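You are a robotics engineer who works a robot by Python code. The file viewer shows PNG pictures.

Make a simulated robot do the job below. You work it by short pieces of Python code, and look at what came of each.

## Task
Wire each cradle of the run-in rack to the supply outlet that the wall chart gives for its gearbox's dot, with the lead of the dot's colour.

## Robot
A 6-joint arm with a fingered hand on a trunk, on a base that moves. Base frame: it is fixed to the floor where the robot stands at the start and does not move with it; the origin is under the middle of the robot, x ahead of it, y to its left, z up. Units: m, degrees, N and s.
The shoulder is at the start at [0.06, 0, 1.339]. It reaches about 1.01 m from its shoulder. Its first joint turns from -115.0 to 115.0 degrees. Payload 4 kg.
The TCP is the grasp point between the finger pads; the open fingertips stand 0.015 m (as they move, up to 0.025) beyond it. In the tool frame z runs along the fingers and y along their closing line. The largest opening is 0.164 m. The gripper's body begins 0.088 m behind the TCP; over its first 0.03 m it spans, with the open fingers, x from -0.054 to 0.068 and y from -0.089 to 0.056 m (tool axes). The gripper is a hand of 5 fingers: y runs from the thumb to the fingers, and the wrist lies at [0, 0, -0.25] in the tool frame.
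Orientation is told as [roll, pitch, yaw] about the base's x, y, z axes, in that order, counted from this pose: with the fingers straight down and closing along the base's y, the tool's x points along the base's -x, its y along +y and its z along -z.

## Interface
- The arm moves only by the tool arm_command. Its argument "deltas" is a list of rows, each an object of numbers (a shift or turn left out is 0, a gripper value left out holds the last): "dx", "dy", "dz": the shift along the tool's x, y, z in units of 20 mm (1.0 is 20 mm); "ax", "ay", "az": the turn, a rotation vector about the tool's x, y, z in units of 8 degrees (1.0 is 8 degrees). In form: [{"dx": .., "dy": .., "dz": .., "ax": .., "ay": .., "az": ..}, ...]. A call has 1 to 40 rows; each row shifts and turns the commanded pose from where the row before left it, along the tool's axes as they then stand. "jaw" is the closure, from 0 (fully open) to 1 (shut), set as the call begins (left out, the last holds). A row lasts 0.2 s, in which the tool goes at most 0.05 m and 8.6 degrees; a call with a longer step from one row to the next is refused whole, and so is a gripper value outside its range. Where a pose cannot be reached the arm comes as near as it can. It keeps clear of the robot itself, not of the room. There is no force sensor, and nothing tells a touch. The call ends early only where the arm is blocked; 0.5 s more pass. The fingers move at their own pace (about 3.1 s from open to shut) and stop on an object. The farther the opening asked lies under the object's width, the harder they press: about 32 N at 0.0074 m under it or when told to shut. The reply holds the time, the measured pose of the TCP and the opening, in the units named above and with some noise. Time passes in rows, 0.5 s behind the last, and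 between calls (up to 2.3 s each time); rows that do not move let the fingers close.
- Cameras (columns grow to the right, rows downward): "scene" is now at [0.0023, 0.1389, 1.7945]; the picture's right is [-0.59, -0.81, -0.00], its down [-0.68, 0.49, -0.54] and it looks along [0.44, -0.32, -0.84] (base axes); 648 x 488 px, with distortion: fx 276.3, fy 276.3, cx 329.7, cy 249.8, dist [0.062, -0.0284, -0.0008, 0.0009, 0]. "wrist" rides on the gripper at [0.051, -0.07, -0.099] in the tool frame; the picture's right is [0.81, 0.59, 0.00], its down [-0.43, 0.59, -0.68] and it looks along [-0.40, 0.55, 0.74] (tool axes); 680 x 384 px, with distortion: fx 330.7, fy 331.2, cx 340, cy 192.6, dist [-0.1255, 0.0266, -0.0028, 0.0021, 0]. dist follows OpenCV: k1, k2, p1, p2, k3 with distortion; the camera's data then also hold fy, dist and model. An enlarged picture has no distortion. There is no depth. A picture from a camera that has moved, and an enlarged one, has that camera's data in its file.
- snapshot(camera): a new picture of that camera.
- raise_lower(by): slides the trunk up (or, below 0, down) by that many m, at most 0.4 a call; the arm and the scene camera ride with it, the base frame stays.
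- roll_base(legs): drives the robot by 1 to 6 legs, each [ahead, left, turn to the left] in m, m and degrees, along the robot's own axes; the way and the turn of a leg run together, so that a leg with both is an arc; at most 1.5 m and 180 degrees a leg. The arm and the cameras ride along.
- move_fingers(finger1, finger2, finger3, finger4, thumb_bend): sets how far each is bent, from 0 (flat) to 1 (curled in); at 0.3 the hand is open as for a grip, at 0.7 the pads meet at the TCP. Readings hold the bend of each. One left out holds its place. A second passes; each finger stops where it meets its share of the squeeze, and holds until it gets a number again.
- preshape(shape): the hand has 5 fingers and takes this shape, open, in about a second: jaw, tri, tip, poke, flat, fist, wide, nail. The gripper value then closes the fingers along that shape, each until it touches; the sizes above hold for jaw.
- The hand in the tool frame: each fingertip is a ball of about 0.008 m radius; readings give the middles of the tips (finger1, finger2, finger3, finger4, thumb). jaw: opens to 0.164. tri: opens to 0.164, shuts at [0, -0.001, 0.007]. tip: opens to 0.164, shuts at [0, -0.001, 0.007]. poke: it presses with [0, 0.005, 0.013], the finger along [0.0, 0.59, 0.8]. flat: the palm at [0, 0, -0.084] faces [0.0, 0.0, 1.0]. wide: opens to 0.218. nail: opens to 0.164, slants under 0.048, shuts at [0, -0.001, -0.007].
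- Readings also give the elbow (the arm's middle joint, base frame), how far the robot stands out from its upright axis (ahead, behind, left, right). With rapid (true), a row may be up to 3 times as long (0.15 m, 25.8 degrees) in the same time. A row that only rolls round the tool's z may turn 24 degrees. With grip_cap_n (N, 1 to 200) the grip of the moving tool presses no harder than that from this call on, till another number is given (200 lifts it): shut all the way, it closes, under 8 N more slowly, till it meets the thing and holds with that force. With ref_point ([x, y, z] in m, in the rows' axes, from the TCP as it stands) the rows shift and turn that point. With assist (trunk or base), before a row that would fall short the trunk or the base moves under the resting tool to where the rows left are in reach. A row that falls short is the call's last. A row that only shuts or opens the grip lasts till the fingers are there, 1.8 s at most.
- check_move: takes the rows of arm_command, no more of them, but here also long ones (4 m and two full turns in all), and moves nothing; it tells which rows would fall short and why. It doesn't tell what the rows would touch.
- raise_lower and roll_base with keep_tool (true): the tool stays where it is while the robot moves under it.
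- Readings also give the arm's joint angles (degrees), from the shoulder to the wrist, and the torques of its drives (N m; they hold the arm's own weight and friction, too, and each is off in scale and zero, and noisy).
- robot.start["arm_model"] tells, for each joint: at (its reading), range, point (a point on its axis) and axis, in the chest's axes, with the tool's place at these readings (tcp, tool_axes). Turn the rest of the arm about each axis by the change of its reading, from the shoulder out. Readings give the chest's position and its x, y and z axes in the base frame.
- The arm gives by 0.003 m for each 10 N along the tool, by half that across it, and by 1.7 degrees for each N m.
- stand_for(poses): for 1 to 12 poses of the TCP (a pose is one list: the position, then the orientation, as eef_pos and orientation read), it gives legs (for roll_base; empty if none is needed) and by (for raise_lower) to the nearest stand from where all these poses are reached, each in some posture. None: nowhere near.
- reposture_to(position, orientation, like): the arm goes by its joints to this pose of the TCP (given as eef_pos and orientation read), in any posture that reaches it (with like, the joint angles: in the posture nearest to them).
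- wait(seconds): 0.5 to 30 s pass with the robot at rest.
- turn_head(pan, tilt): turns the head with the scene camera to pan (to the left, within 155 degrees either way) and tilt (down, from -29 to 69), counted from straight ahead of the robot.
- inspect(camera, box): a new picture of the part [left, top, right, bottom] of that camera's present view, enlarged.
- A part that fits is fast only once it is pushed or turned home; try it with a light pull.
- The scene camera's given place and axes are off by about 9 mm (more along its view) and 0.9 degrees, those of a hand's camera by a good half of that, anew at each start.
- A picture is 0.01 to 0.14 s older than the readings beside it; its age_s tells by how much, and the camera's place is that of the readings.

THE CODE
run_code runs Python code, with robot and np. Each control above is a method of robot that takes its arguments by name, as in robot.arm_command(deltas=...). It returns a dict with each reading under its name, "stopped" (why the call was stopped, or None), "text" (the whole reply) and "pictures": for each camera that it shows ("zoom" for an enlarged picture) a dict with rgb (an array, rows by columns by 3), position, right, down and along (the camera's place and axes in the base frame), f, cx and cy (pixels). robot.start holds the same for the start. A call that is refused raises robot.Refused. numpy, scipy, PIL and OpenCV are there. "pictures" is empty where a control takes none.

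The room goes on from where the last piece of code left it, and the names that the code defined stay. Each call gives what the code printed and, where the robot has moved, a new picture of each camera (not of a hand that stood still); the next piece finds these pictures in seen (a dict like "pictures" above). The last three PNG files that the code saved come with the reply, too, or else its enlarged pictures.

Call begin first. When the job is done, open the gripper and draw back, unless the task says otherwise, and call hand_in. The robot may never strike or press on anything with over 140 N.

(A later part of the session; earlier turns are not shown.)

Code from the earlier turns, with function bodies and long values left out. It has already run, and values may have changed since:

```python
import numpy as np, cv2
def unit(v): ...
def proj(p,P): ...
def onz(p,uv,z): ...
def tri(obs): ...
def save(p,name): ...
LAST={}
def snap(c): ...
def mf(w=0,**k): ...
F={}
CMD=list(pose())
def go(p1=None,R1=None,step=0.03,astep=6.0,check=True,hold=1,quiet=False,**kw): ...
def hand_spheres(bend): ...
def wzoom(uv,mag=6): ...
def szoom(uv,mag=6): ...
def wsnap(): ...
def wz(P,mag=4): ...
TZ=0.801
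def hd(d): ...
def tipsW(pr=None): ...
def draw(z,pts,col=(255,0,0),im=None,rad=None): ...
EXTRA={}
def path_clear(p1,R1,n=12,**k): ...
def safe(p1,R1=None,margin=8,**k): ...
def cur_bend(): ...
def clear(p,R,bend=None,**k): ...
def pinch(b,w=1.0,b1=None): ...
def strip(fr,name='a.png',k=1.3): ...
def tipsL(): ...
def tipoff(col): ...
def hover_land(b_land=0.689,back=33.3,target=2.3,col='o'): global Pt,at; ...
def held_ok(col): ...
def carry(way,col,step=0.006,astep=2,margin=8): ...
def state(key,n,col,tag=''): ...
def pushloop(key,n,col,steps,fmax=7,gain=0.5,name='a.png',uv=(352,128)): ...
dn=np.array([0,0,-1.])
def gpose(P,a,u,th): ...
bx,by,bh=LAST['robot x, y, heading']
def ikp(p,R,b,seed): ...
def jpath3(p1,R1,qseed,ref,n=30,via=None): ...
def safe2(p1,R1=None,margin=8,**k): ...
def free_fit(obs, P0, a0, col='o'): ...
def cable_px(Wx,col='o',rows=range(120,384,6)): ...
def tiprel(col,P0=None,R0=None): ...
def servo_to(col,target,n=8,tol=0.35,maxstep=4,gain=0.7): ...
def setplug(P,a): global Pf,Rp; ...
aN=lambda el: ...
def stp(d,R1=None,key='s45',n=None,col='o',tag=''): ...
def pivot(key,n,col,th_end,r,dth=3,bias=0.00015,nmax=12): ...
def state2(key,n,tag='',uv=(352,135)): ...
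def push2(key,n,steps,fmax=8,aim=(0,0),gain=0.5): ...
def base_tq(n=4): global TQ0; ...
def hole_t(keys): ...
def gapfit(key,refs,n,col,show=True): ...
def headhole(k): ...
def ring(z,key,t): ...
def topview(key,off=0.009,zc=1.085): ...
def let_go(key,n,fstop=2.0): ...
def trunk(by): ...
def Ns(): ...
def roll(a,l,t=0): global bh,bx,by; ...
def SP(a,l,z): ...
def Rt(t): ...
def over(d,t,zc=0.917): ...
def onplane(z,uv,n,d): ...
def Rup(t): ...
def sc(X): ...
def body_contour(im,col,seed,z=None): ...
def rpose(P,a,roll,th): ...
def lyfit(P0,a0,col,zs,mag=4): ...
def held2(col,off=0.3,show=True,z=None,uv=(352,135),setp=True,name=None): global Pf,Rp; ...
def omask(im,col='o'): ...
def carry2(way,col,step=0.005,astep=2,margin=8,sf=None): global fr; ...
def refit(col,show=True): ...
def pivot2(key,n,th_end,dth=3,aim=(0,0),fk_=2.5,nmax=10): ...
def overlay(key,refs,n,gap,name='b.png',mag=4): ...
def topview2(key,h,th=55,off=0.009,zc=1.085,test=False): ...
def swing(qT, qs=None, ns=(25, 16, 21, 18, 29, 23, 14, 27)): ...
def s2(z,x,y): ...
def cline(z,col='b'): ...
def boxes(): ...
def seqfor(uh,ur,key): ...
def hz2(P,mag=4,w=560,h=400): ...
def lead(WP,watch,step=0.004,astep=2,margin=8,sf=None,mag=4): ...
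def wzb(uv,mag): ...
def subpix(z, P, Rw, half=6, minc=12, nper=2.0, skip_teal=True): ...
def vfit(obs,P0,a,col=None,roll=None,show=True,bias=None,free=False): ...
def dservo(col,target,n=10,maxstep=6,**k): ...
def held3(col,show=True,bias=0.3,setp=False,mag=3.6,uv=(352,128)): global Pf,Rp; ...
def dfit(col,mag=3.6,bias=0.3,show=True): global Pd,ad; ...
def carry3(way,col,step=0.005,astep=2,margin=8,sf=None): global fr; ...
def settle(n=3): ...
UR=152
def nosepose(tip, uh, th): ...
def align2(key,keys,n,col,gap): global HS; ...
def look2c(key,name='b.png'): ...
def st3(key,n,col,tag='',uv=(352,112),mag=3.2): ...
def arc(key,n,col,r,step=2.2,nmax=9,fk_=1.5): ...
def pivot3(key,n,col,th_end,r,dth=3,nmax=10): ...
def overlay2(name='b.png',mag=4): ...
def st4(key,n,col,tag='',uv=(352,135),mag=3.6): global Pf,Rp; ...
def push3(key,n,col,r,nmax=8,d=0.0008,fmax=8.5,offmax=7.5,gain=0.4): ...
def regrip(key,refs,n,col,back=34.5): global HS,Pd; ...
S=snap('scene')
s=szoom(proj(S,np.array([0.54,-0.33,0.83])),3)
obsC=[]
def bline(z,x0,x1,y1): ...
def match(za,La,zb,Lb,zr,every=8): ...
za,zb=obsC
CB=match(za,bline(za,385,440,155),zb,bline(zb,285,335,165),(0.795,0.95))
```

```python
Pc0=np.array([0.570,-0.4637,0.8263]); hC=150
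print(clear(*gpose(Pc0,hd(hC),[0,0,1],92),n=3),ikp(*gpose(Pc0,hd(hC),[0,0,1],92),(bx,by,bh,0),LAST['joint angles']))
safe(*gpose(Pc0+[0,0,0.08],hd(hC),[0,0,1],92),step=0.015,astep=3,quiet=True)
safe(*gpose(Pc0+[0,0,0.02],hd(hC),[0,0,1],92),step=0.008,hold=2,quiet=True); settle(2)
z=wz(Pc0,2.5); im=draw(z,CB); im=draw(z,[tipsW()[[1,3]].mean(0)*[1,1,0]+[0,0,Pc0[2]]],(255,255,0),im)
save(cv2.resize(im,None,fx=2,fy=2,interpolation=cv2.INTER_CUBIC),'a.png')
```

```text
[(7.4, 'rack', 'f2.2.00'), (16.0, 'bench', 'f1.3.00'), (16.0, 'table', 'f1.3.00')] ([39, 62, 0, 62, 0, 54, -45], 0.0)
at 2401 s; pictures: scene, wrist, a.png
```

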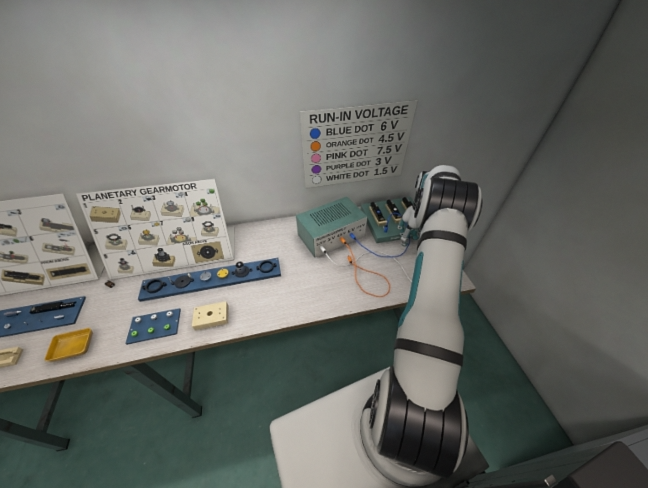

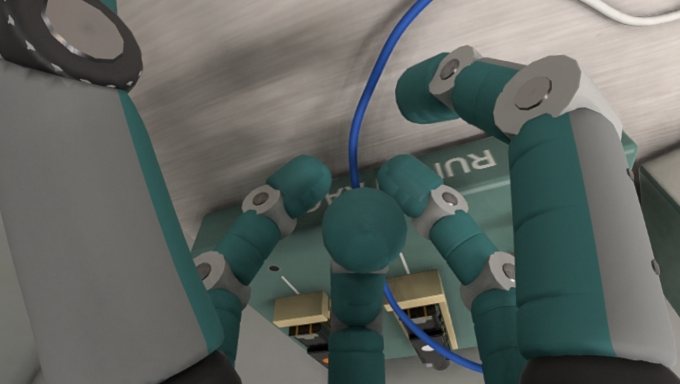

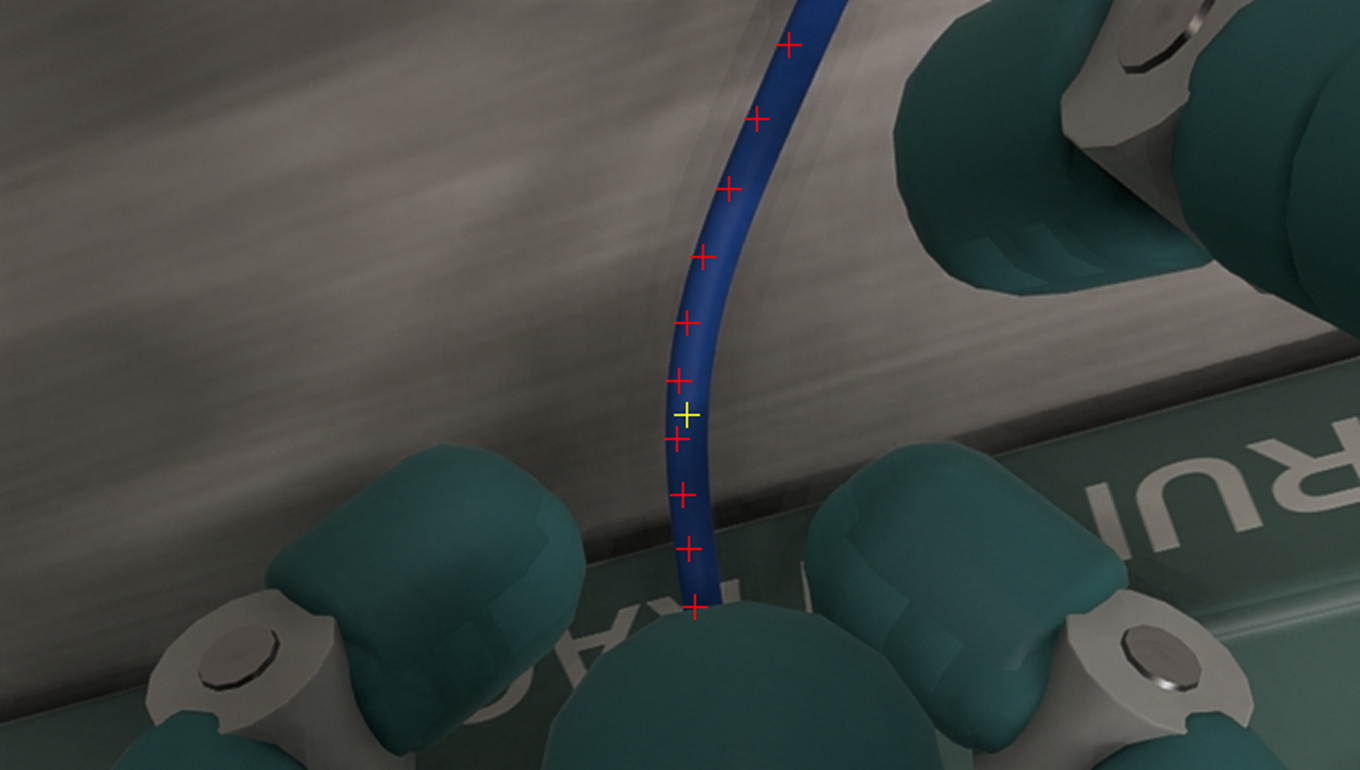

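```python
Pc0=np.array([0.5657,-0.4603,0.8245])
for k_ in range(3):
    T=tipsW()[[1,3]].mean(0); d=Pc0-T
    safe(CMD[0]+d*[0.8,0.8,1],step=0.004,hold=2,margin=3,quiet=True); settle(1)
pinch(0.68,0); pinch(0.712,0.3); print(tipsL().round(1).tolist())
lead([([0.545,-0.44,0.828],150,92),([0.505,-0.405,0.826],155,92),([0.468,-0.372,0.822],160,92)],[0.55,-0.39,0.83],step=0.004,mag=3,margin=3)
```

```text
Traceback (most recent call last):
  File "code353", line 5, in <module>
    pinch(0.68,0); pinch(0.712,0.3); print(tipsL().round(1).tolist())
                   ~~~~~^^^^^^^^^^^
  File "code139", line 8, in pinch
    if w: upd(robot.wait(seconds=w))
              ~~~~~~~~~~^^^^^^^^^^^
Refused: 0.3 is not a number from 0.5 to 30
at 2407 s; pictures: scene, wrist
```

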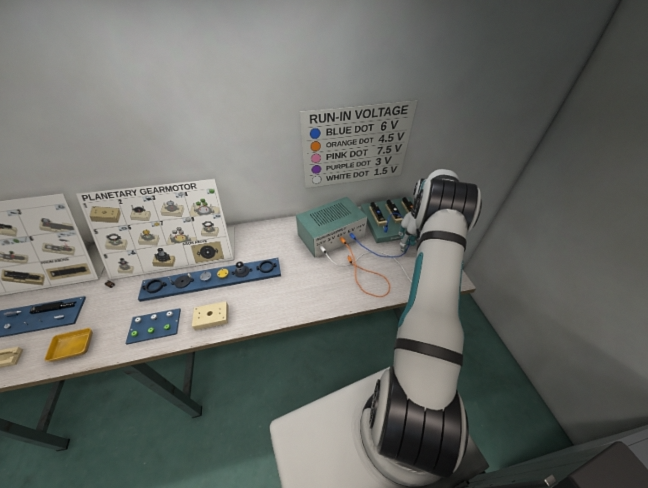

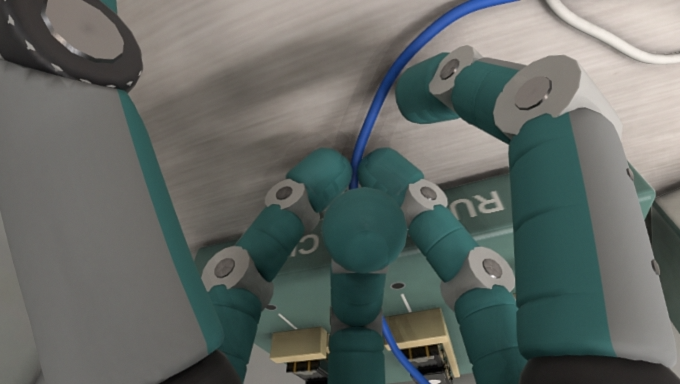

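```python
lead([([0.545,-0.44,0.828],150,92),([0.505,-0.405,0.826],155,92),([0.47,-0.372,0.822],160,92)],[0.55,-0.39,0.83],step=0.004,mag=3,margin=3)
```

```text
[ 0.545 -0.44   0.828] [[0.7, -9.1, 0.1], [-0.1, 8.9, -0.1]] [38.5, 55.9, 0.0, 73.2, 0.5, 48.9, -45.1]
[ 0.505 -0.405  0.826] [[0.7, -9.1, 0.1], [-0.1, 8.9, -0.1]] [38.4, 48.8, 0.0, 87.1, 1.0, 42.0, -50.0]
[ 0.47  -0.372  0.822] [[0.7, -9.1, 0.1], [-0.1, 8.9, -0.1]] [38.1, 43.7, 0.0, 98.2, 1.4, 36.2, -55.1]
at 2416 s; pictures: scene, wrist, a.png
```

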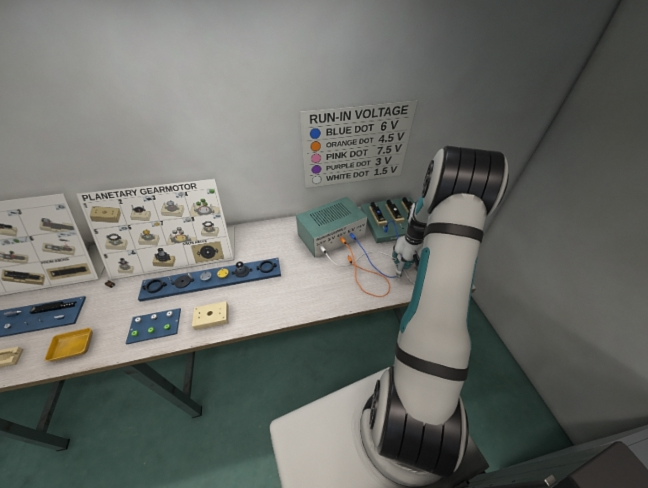

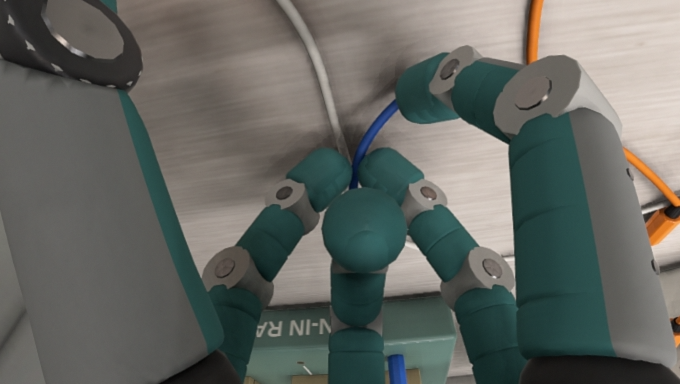

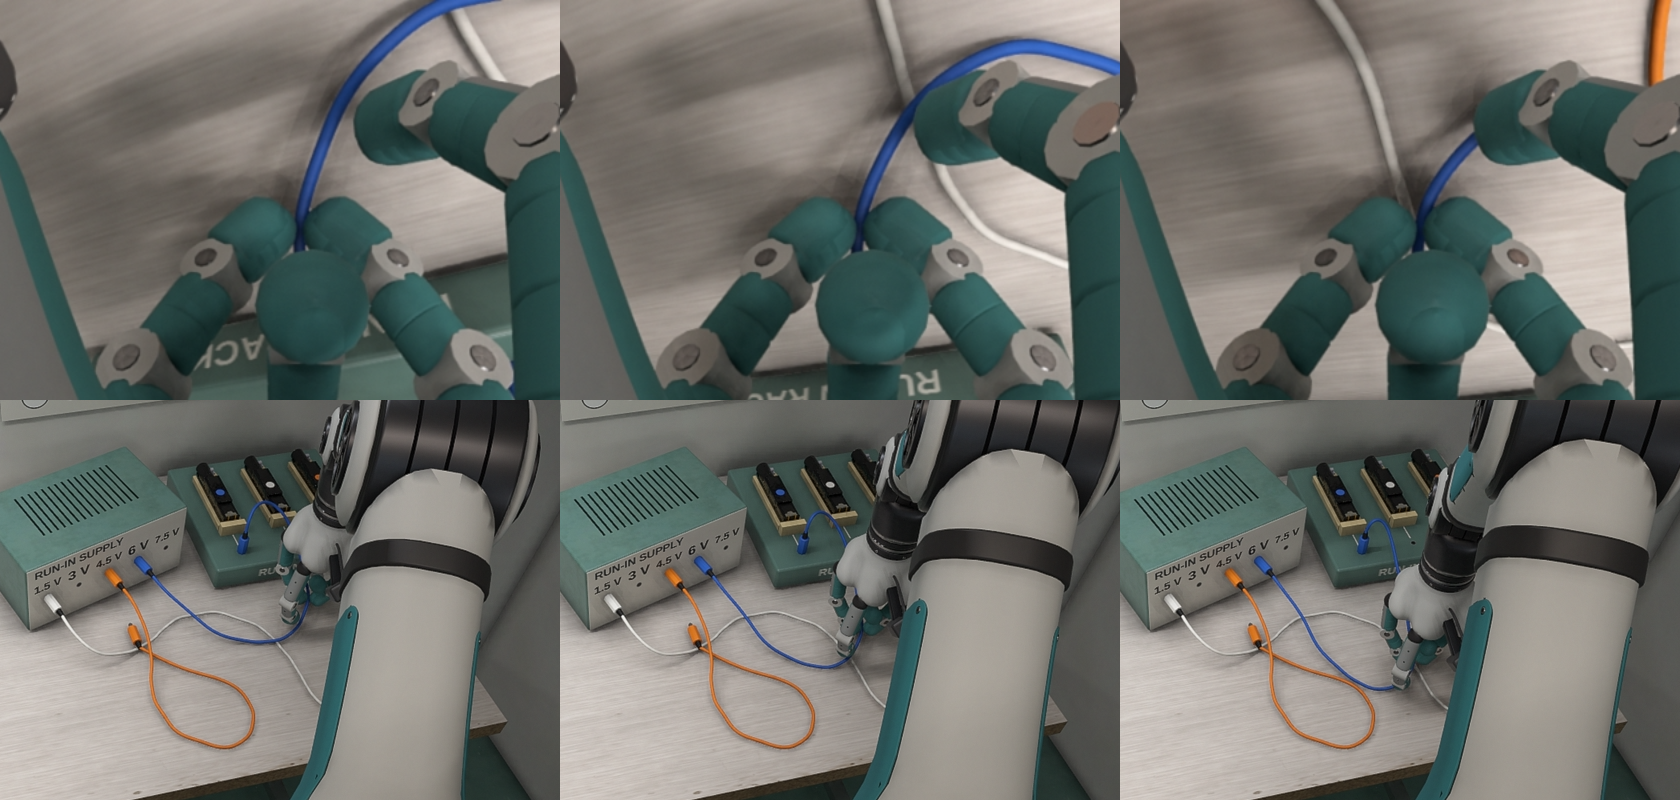

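```python
safe(*gpose([0.466,-0.348,0.818],hd(160),[0,0,1],92),step=0.004,margin=3,quiet=True)
pinch(0.64,0.5); safe(CMD[0]+[0,0,0.10],step=0.01,margin=3,quiet=True)
safe(*gpose([0.48,-0.26,0.97],hd(90),[0,0,1],90),step=0.02,astep=5,quiet=True)
safe(*gpose([0.50,-0.21,0.95],hd(10),[0,0,1],80),step=0.02,astep=5); settle(2)
S=snap('scene'); s=szoom(proj(S,np.array([0.54,-0.33,0.83])),3); save(cv2.resize(s['rgb'],None,fx=2,fy=2,interpolation=cv2.INTER_CUBIC),'b.png')
```

```text
t 2428.9 err mm [ 0.1  2.3 -0.4] deg [0.1  0.13 0.11] q [23.4, 20.5, 0.0, 114.4, 9.2, 37.0, 103.5] chest [-0.0363, -0.0275, 1.145]
at 2430 s; pictures: scene, wrist, b.png
```

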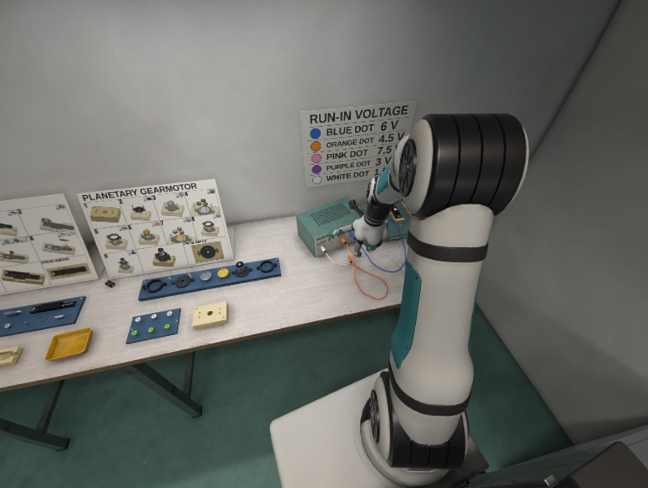

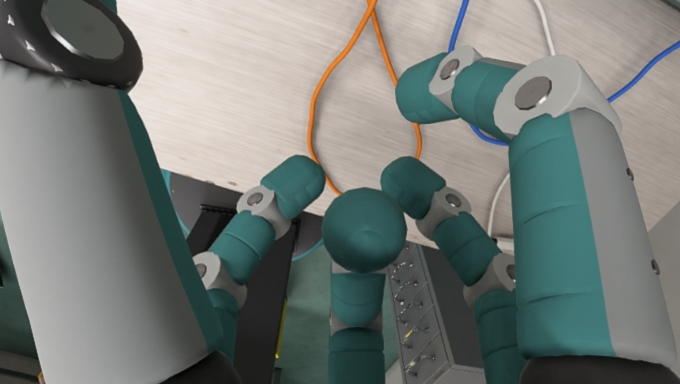

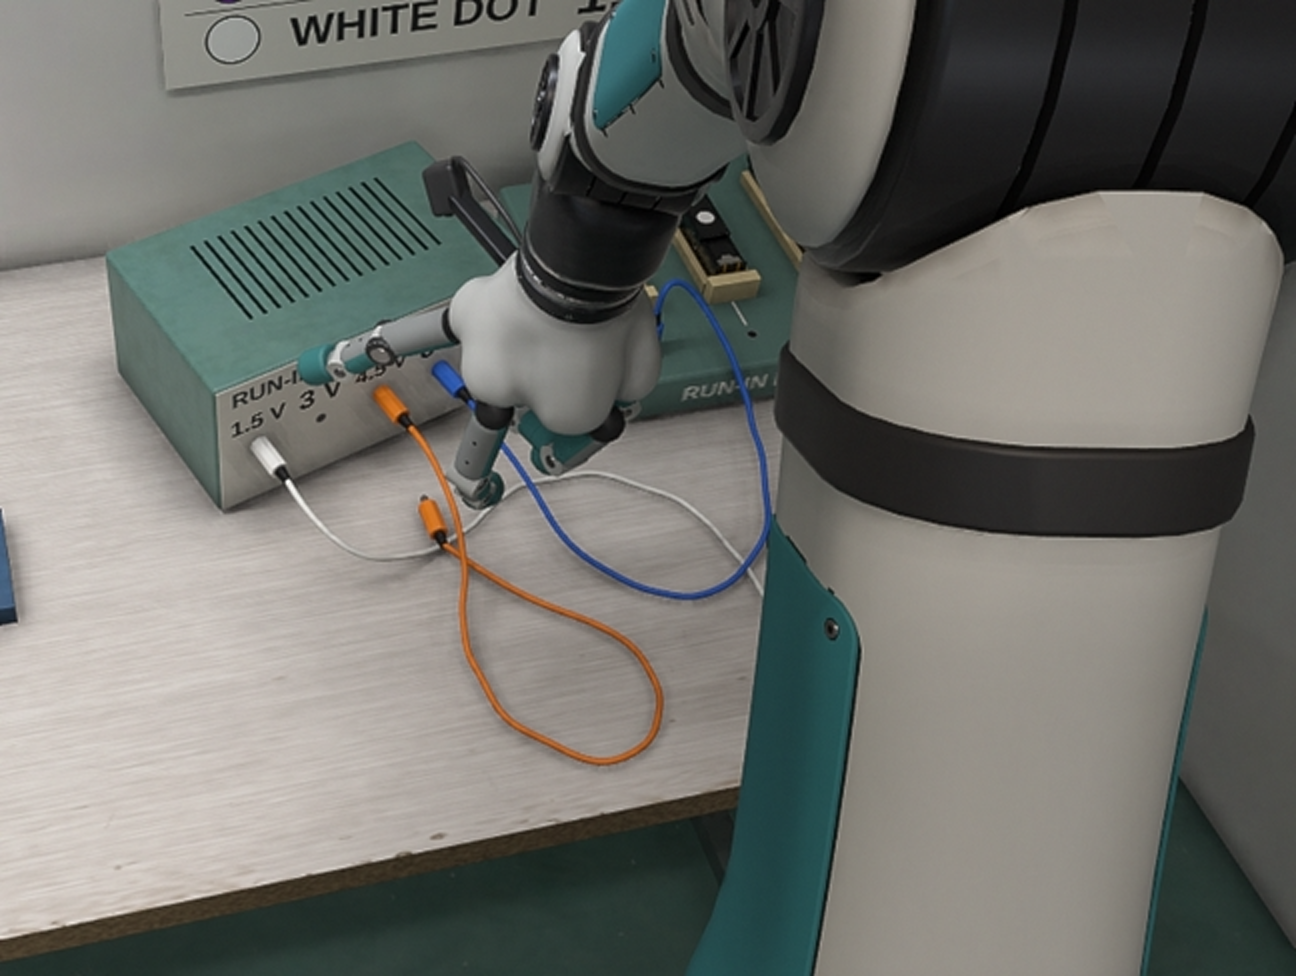

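```python
obsO=[]
for Pq,h,th in (([0.53,-0.235,0.89],5,65),([0.54,-0.14,0.89],-12,65)):
    p,R=gpose(Pq,hd(h),[0,0,1],th); print(ikp(p,R,(bx,by,bh,0),LAST['joint angles']),path_clear(p,R,n=20))
    safe(p,R,step=0.015,astep=3,hold=3,margin=12,quiet=True); settle(2)
    obsO.append(wz(np.array([0.565,-0.195,0.815]),2.2))
save(cv2.resize(obsO[0]['rgb'],None,fx=2,fy=2,interpolation=cv2.INTER_CUBIC),'a.png'); save(cv2.resize(obsO[1]['rgb'],None,fx=2,fy=2,interpolation=cv2.INTER_CUBIC),'b.png')
```

```text
([28, 28, 0, 118, 48, 18, 66], 0.0) (51.2, 'supply', 'th.3.00')
([12, 24, 0, 125, 2, 6, 141], 0.0) (24.6, 'supply', 'th.3.00')
at 2437 s; pictures: scene, wrist, a.png, b.png
```

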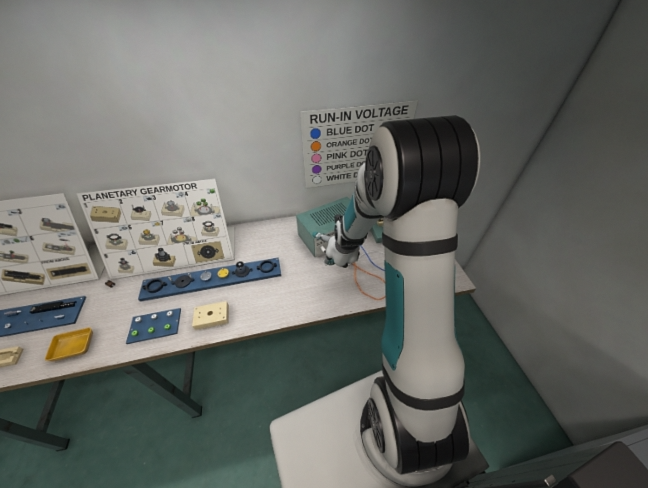

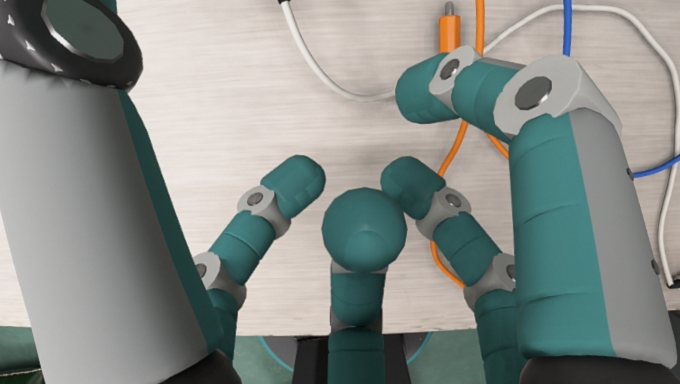

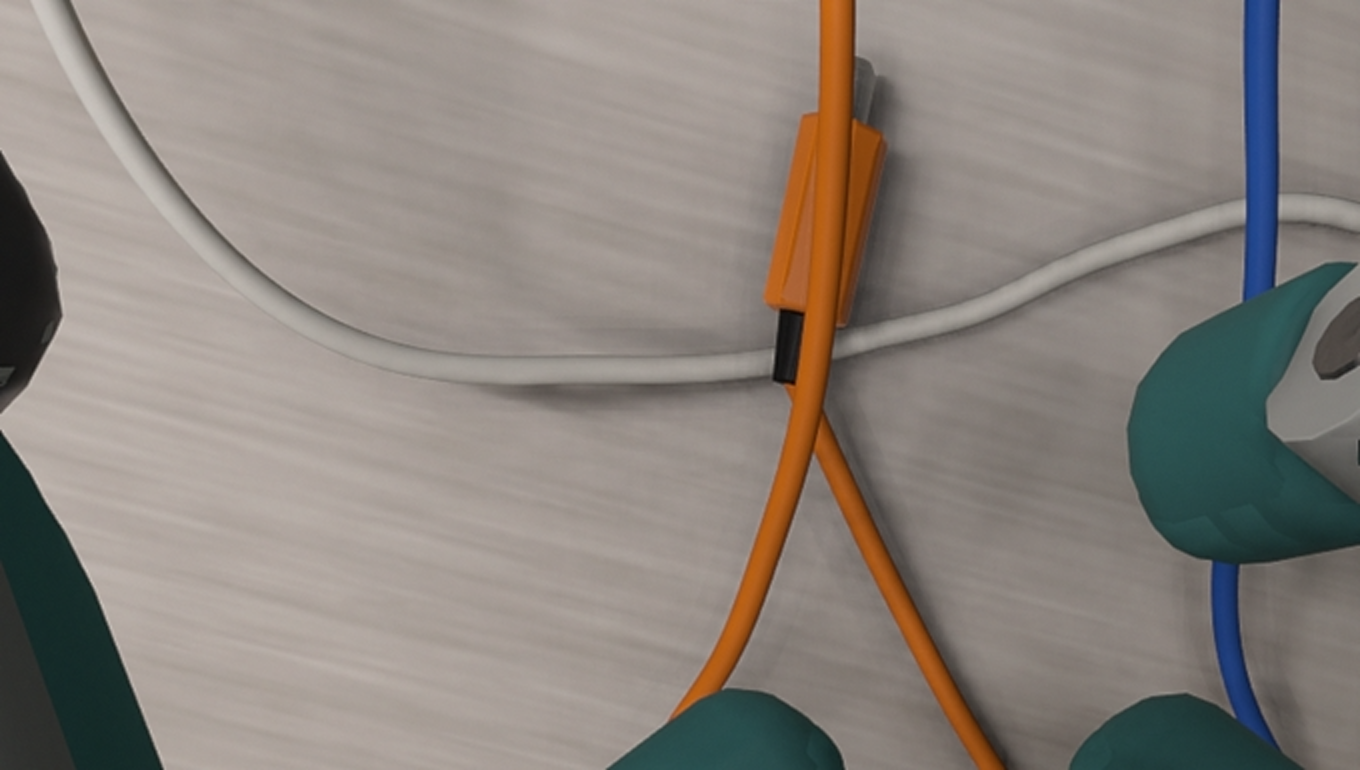

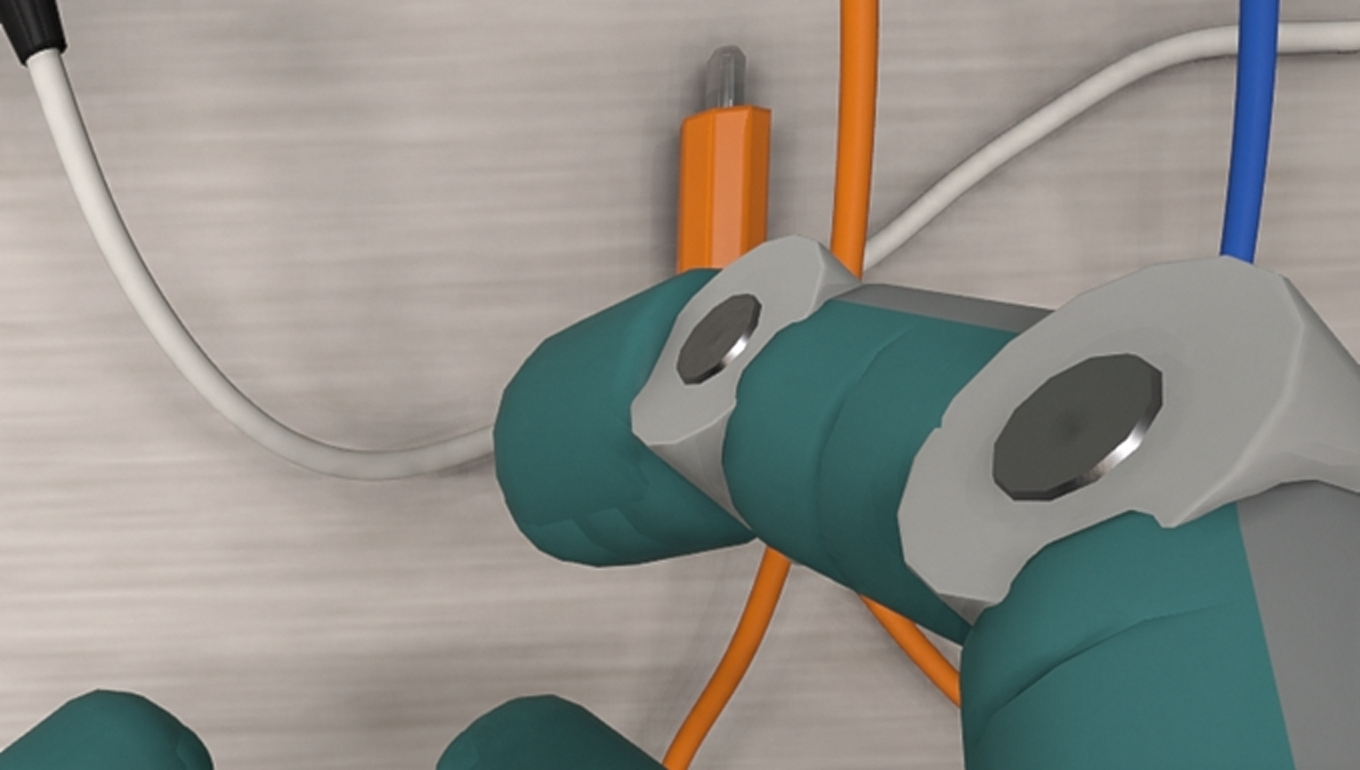

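```python
za,zb=obsO
tip_=tri([(za,s2(za,860,60)),(zb,s2(zb,727,48))]); print(tip_)
Pt=onz(zb,s2(zb,726,112),TZ+0.0064); tl=onz(za,s2(za,792,385),TZ+0.0064); at=unit(Pt-tl); print(Pt,tl,np.linalg.norm(Pt-tl),np.degrees(np.arctan2(at[1],at[0])))
La=np.array([s2(za,*q) for q in ((838,0),(836,100),(832,200),(822,300),(806,400),(782,500),(748,600),(715,680))])
Lb=np.array([s2(zb,*q) for q in ((858,0),(858,100),(853,200),(845,275),(815,420),(775,555),(742,650),(680,765))])
SO=match(za,La,zb,Lb,(0.795,0.87),every=1); print(SO.round(4))
Pg=Pt-at*0.015; Pg[2]=TZ+0.009; ha=np.degrees(np.arctan2(at[1],at[0]))
for h,th in ((ha,40),(ha,48),(ha+180,90),(ha+180,100),(ha+180,110)):
    w=gpose(Pg,hd(h),[0,0,1],th); print(round(h),th,clear(*w,n=4,table=False),ikp(*w,(bx,by,bh,0),[20,40,0,110,0,30 if th>60 else -30,(-216-20-h+540)%360-180]))
```

```text
(array([ 0.6087, -0.2136,  0.8093]), array([0., 0.]))
[ 0.6008 -0.2133  0.8074] [ 0.5644 -0.2068  0.8074] 0.03695857942309575 -10.250632998962528
[[ 0.5951 -0.2134  0.852 ]
 [ 0.5852 -0.2135  0.849 ]
 [ 0.5743 -0.2129  0.8457]
 [ 0.5625 -0.2114  0.8406]
 [ 0.5493 -0.2087  0.8355]
 [ 0.5347 -0.2044  0.831 ]
 [ 0.5216 -0.1995  0.8256]]
-10 40 [(-1.6, 'bench', 'f2.3.00'), (-0.3, 'supply', 'th.3.00'), (23.0, 'o_s', 'f1.2.75'), (25.1, 'b_s', 'f1.2.25')] ([22, 45, 0, 123, -15, -38, 148], 0.0)
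-10 48 [(-10.9, 'supply', 'th.3.00'), (-1.3, 'bench', 'f2.3.00'), (19.8, 'b_s', 'f1.2.00'), (22.0, 'o_s', 'f1.2.50')] ([21, 43, 0, 120, -18, -25, 152], 0.0)
170 90 [(-1.7, 'o_s', 'f3.1.00'), (0.8, 'bench', 'f1.3.00'), (22.7, 'w_s', 'f2.1.00'), (24.6, 'supply', 'palm')] ([18, 49, 0, 89, 0, 41, -44], 0.0)
170 100 [(-4.8, 'bench', 'f1.3.00'), (7.9, 'o_s', 'f3.1.00'), (21.7, 'w_s', 'f2.1.00'), (34.2, 'b_s', 'f4.1.25')] ([19, 45, 0, 99, 4, 26, -48], 0.0)
170 110 [(-17.2, 'bench', 'th.3.00'), (17.5, 'o_s', 'f3.1.00'), (22.3, 'w_s', 'f2.1.00'), (40.9, 'b_s', 'f4.1.50')] ([20, 42, 0, 108, 18, 11, -62], 0.0)
at 2437 s; pictures: none, as the robot has not moved
```

```python
Pt,at=vfit([zb],Pt,at,'o',show=False)[0]*0+Pt,at
for back in (0.016,0.020):
  Pg=Pt-at*back; Pg[2]=TZ+0.0095
  for h,th in ((170,95),(170,100),(185,95),(155,95)):
    for f1 in (0.15,):
        w=gpose(Pg,hd(h),[0,0,1],th); print(back,h,th,f1,clear(*w,bend=[f1,0.645,1.0,0.645,0.15],n=5,table=False))
print(cur_bend(),LAST['bend'])
S_,N_=hand_spheres([0.15,0.645,1,0.645,0.15]); print([(n,(s[:3]*1000).round(0).tolist()) for s,n in zip(S_,N_) if n.endswith('3.00')])
```

```text
0.016 170 95 0.15 [(1.6, 'bench', 'f2.3.00'), (4.1, 'o_s', 'f3.1.00'), (22.6, 'w_s', 'f2.1.00'), (31.5, 'b_s', 'f4.1.00'), (35.2, 'supply', 'palm')]
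0.016 170 100 0.15 [(-5.4, 'bench', 'f1.3.00'), (8.9, 'o_s', 'f3.1.00'), (22.5, 'w_s', 'f2.1.00'), (35.2, 'b_s', 'f4.1.25'), (43.9, 'supply', 'f3.0.00')]
0.016 185 95 0.15 [(1.6, 'bench', 'f2.3.00'), (4.4, 'o_s', 'f3.1.00'), (19.3, 'b_s', 'f4.1.00'), (22.8, 'w_s', 'f2.1.00'), (33.9, 'supply', 'f3.0.00')]
0.016 155 95 0.15 [(1.6, 'bench', 'f2.3.00'), (6.7, 'o_s', 'f3.1.00'), (28.9, 'w_s', 'f2.1.00'), (30.2, 'b_s', 'f3.1.00'), (32.9, 'supply', 'palm')]
0.02 170 95 0.15 [(1.6, 'bench', 'f2.3.00'), (7.7, 'o_s', 'f3.1.00'), (22.4, 'w_s', 'f2.1.00'), (35.4, 'b_s', 'f4.1.00'), (38.9, 'supply', 'palm')]
0.02 170 100 0.15 [(-5.4, 'bench', 'f1.3.00'), (12.6, 'o_s', 'f3.1.00'), (22.7, 'w_s', 'f2.1.00'), (39.2, 'b_s', 'f4.1.25'), (47.7, 'supply', 'f3.0.00')]
0.02 185 95 0.15 [(1.6, 'bench', 'f2.3.00'), (8.1, 'o_s', 'f3.1.00'), (23.2, 'b_s', 'f4.1.00'), (23.8, 'w_s', 'f2.1.00'), (37.7, 'supply', 'f3.0.00')]
0.02 155 95 0.15 [(1.6, 'bench', 'f2.3.00'), (10.1, 'o_s', 'f3.1.00'), (27.7, 'w_s', 'f2.1.00'), (33.2, 'b_s', 'f3.1.00'), (36.6, 'supply', 'palm')]
[0.56, 0.64, 1.0, 0.64, 0.020000000000000073] [0.56, 0.64, 1.0, 0.64, 0.2]
[('f1.3.00', [98.0, -32.0, -1.0]), ('f2.3.00', [11.0, 15.0, 7.0]), ('f3.3.00', [12.0, -16.0, -47.0]), ('f4.3.00', [-18.0, -6.0, 7.0]), ('th.3.00', [0.0, -104.0, -1.0])]
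at 2437 s; pictures: none, as the robot has not moved
```

```python
safe(*gpose([0.53,-0.15,0.94],hd(-10),[0,0,1],85),step=0.015,astep=3,quiet=True)
mf(0.5,f1=0.12)
safe(*gpose([0.54,-0.16,0.94],hd(78),[0,0,1],90),step=0.015,astep=6,quiet=True)
safe(*gpose([0.555,-0.165,0.93],hd(166),[0,0,1],93),step=0.015,astep=6)
Pg=Pt-at*0.019; Pg[2]=TZ+0.0095; lf=hd(80)
for w in (gpose(Pg+lf*0.03+[-0.008,0,0.05],hd(166),[0,0,1],93),gpose(Pg+lf*0.03+[-0.008,0,0.02],hd(166),[0,0,1],93),gpose(Pg+[0,0,0.016],hd(168),[0,0,1],93)):
    print(clear(*w,n=3)); safe(*w,step=0.005,hold=1,margin=4,quiet=True)
settle(2); z=wz(Pg,2.2); save(cv2.resize(draw(z,[Pt,Pt-at*0.036,tipsW()[[1,3]].mean(0)*[1,1,0]+[0,0,TZ+0.0064]]),None,fx=2,fy=2),'a.png'); save(cv2.resize(hz2(Pg+[0,0,0.03],5),None,fx=2,fy=2),'b.png')
```

```text
{'f1': 0.12} -> [0.38, 0.64, 1.0, 0.64, 0.2] [[0.0694, -0.0223, 0.0078], [0.0116, 0.0161, 0.0053], [0.0136, -0.0172, -0.0467], [-0.0193, -0.008, 0.0067], [0.0006, -0.1152, -0.0082]] 0.1023
t 2447.4 err mm [-2.2 -0.   1. ] deg [-0.16 -0.25  0.24] q [14.6, 29.3, 0.0, 103.5, 0.0, 43.9, -36.9] chest [-0.0367, -0.0262, 1.1442]
[(19.5, 'w_s', 'f2.2.00'), (36.2, 'o_s', 'f4.2.75'), (41.0, 'supply', 'f2.1.00')]
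[(4.0, 'w_s', 'f2.1.50'), (21.5, 'bench', 'f2.3.00'), (21.5, 'table', 'f2.3.00')]
[(14.3, 'o_s', 'f3.1.00'), (17.5, 'bench', 'f2.3.00'), (17.5, 'table', 'f2.3.00')]
at 2456 s; pictures: scene, wrist, a.png, b.png
```

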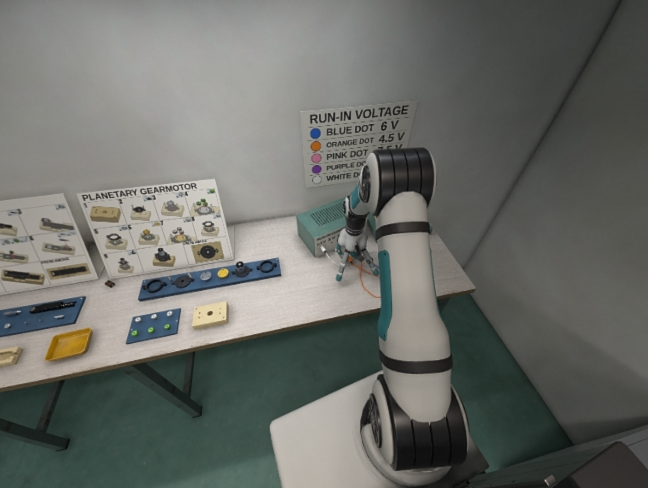

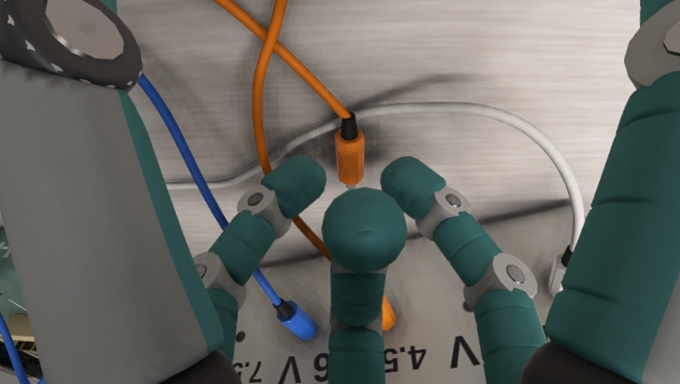

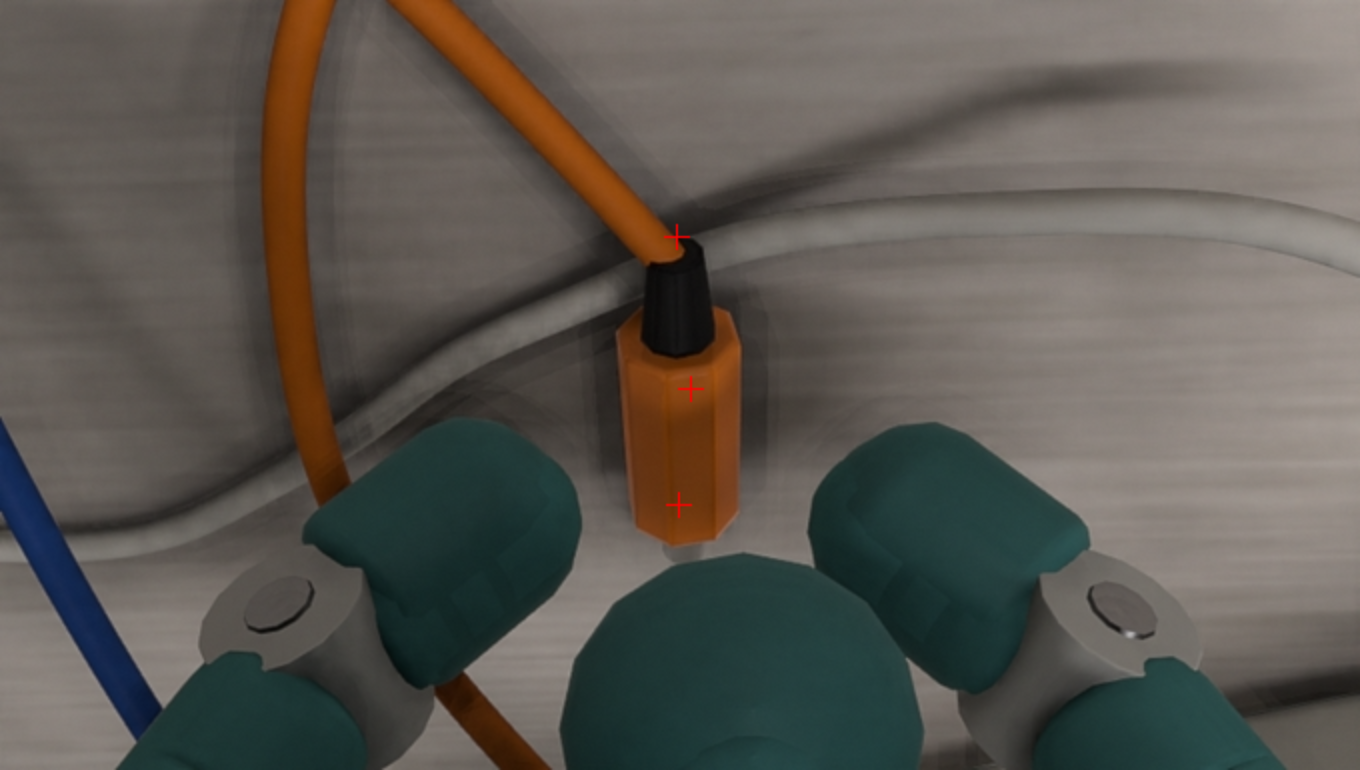

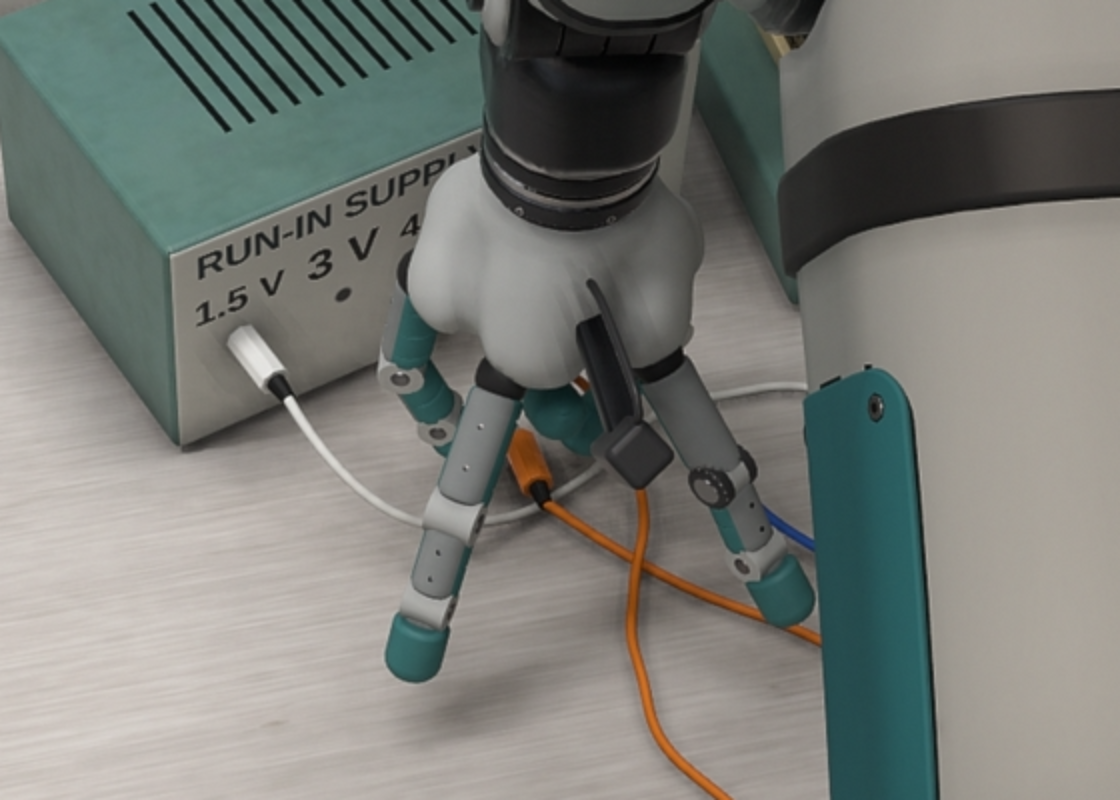

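```python
print(tipsW().round(4),LAST['bend'])
pinch(0.655,0.5); print(tipsL().round(1).tolist())
P_,Rw_,C_=vfit([wz(Pt-at*0.013,3.5)],Pt,at,'o',bias=0.3); print(Pt)
Pg=Pt-at*0.0155
for tgt in (0.017,0.0125,0.0103,0.0093,0.0093):
    T=tipsW()[[1,3]].mean(0); d=np.array([Pg[0],Pg[1],TZ+tgt])-T
    go(CMD[0]+d*[0.7,0.7,1],step=0.002,hold=2,quiet=True,check=False); settle(1); print((tipsW()[:,2]-TZ).round(4).tolist(),tipsL().round(1).tolist(),clear(*CMD,n=3,table=False))
z=wz(Pg,3); save(cv2.resize(z['rgb'],None,fx=2,fy=2),'a.png')
```

```text
[[ 0.5015 -0.1249  0.8352]
 [ 0.5882 -0.1904  0.8284]
 [ 0.5543 -0.2016  0.8788]
 [ 0.5803 -0.2274  0.8284]
 [ 0.4724 -0.2541  0.8366]] [0.12, 0.64, 1.0, 0.64, 0.2]
[[-2.0, -18.2, -1.7], [-1.8, 16.7, -0.6]]
vfit [ 0.6029 -0.2133  0.8064] [ 0.984 -0.178  0.   ] roll 4.4 bias 0.3 rms 1.58 [194]
[ 0.6008 -0.2133  0.8074]
[0.0246, 0.0168, 0.0682, 0.0171, 0.026] [[-2.0, -18.2, -1.7], [-2.3, 16.0, -1.6]] [(7.0, 'o_s', 'f3.1.00'), (7.8, 'bench', 'f4.3.00'), (26.8, 'w_s', 'f2.1.00')]
[0.0211, 0.0134, 0.0648, 0.0137, 0.0225] [[-2.0, -18.2, -1.7], [-2.3, 16.0, -1.6]] [(3.3, 'bench', 'f4.3.00'), (4.4, 'o_s', 'f3.1.00'), (25.7, 'w_s', 'f2.1.00')]
[0.0172, 0.0094, 0.0608, 0.0097, 0.0186] [[-2.0, -18.2, -1.7], [-2.3, 16.0, -1.6]] [(0.1, 'bench', 'f4.3.00'), (2.9, 'o_s', 'f3.1.00'), (25.1, 'w_s', 'f2.1.00')]
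[0.017, 0.0092, 0.0607, 0.0096, 0.0184] [[-2.0, -18.2, -1.7], [-2.3, 16.0, -1.6]] [(-0.1, 'bench', 'f4.3.00'), (3.3, 'o_s', 'f3.1.00'), (25.6, 'w_s', 'f2.1.00')]
[0.0172, 0.0094, 0.0608, 0.0097, 0.0186] [[-2.0, -18.2, -1.7], [-2.3, 16.0, -1.6]] [(-0.2, 'bench', 'f4.3.00'), (3.6, 'o_s', 'f3.1.00'), (25.9, 'w_s', 'f2.1.00')]
at 2465 s; pictures: scene, wrist, a.png
```

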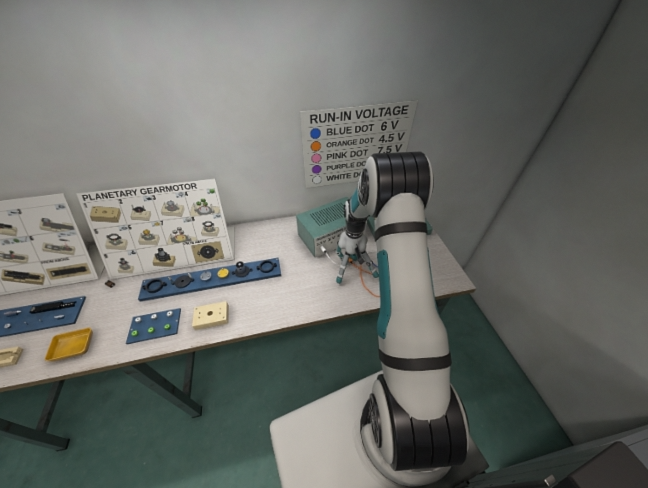

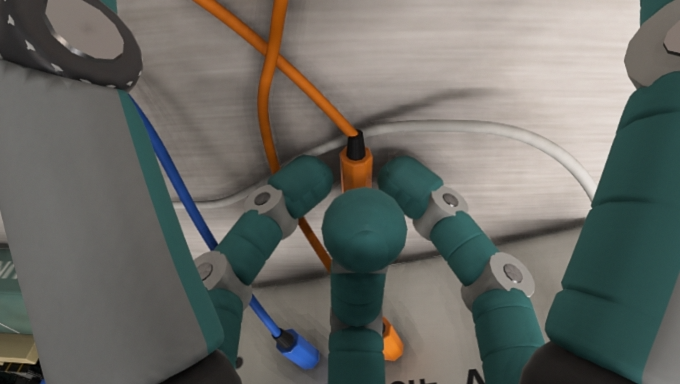

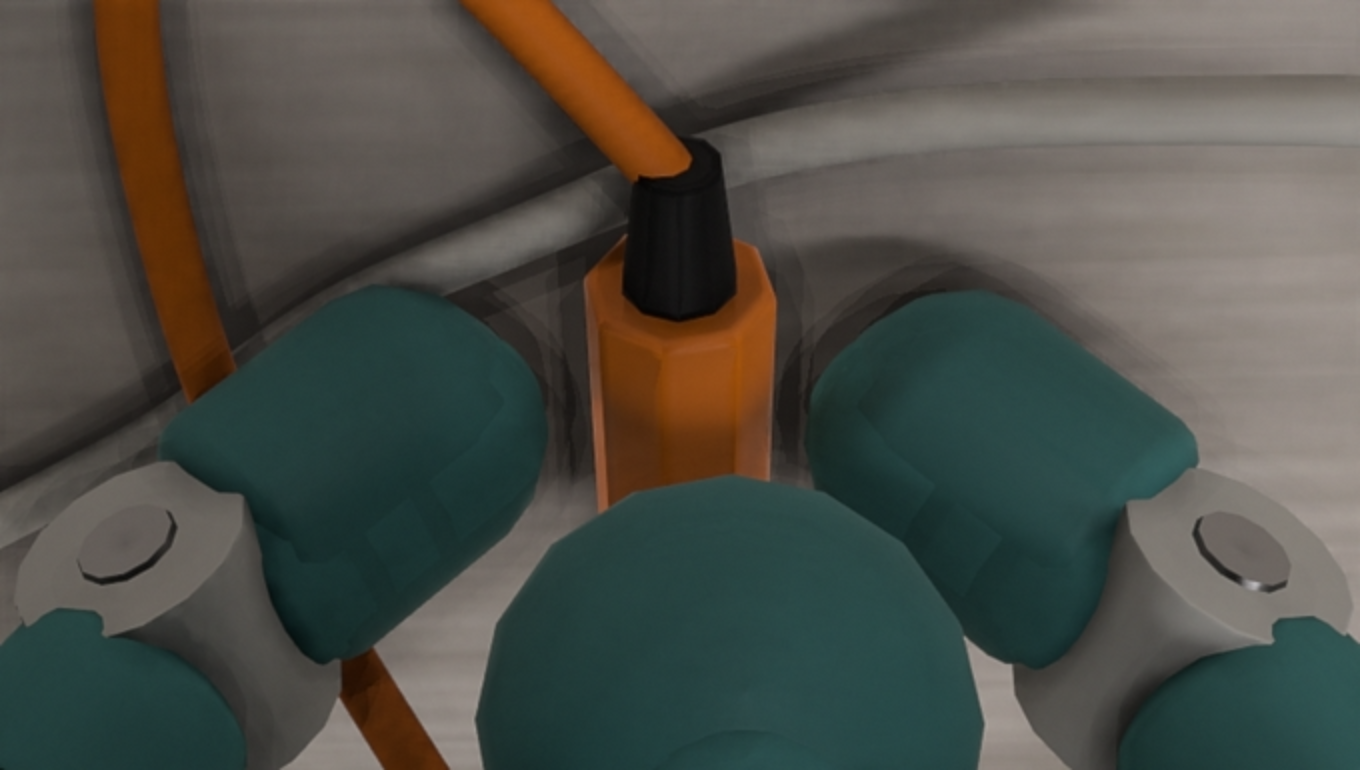

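```python
fr=[]
def shot(): fr.append(np.clip(wzoom((355,160),3)['rgb'][:,170:510]*1.3,0,255).astype(np.uint8)); print(tipsL().round(1).tolist())
pinch(0.688,0); shot()
go(CMD[0]+[-0.003,0,0.006],step=0.002,hold=1,quiet=True,check=False); shot()
go(CMD[0]+[-0.012,0.003,0.006],step=0.003,hold=1,quiet=True,check=False); shot()
go(CMD[0]+[-0.03,0.01,0.004],step=0.004,hold=1,quiet=True,check=False); shot()
strip(fr,k=1.1)
```

```text
[[0.1, -12.3, -1.1], [1.3, 12.3, -1.0]]
[[-2.1, -11.7, -1.8], [-1.3, 13.4, -2.7]]
[[-2.1, -11.7, -1.8], [-1.3, 13.4, -2.7]]
[[-2.1, -11.7, -1.8], [-1.3, 13.4, -2.7]]
at 2471 s; pictures: scene, wrist, a.png
```

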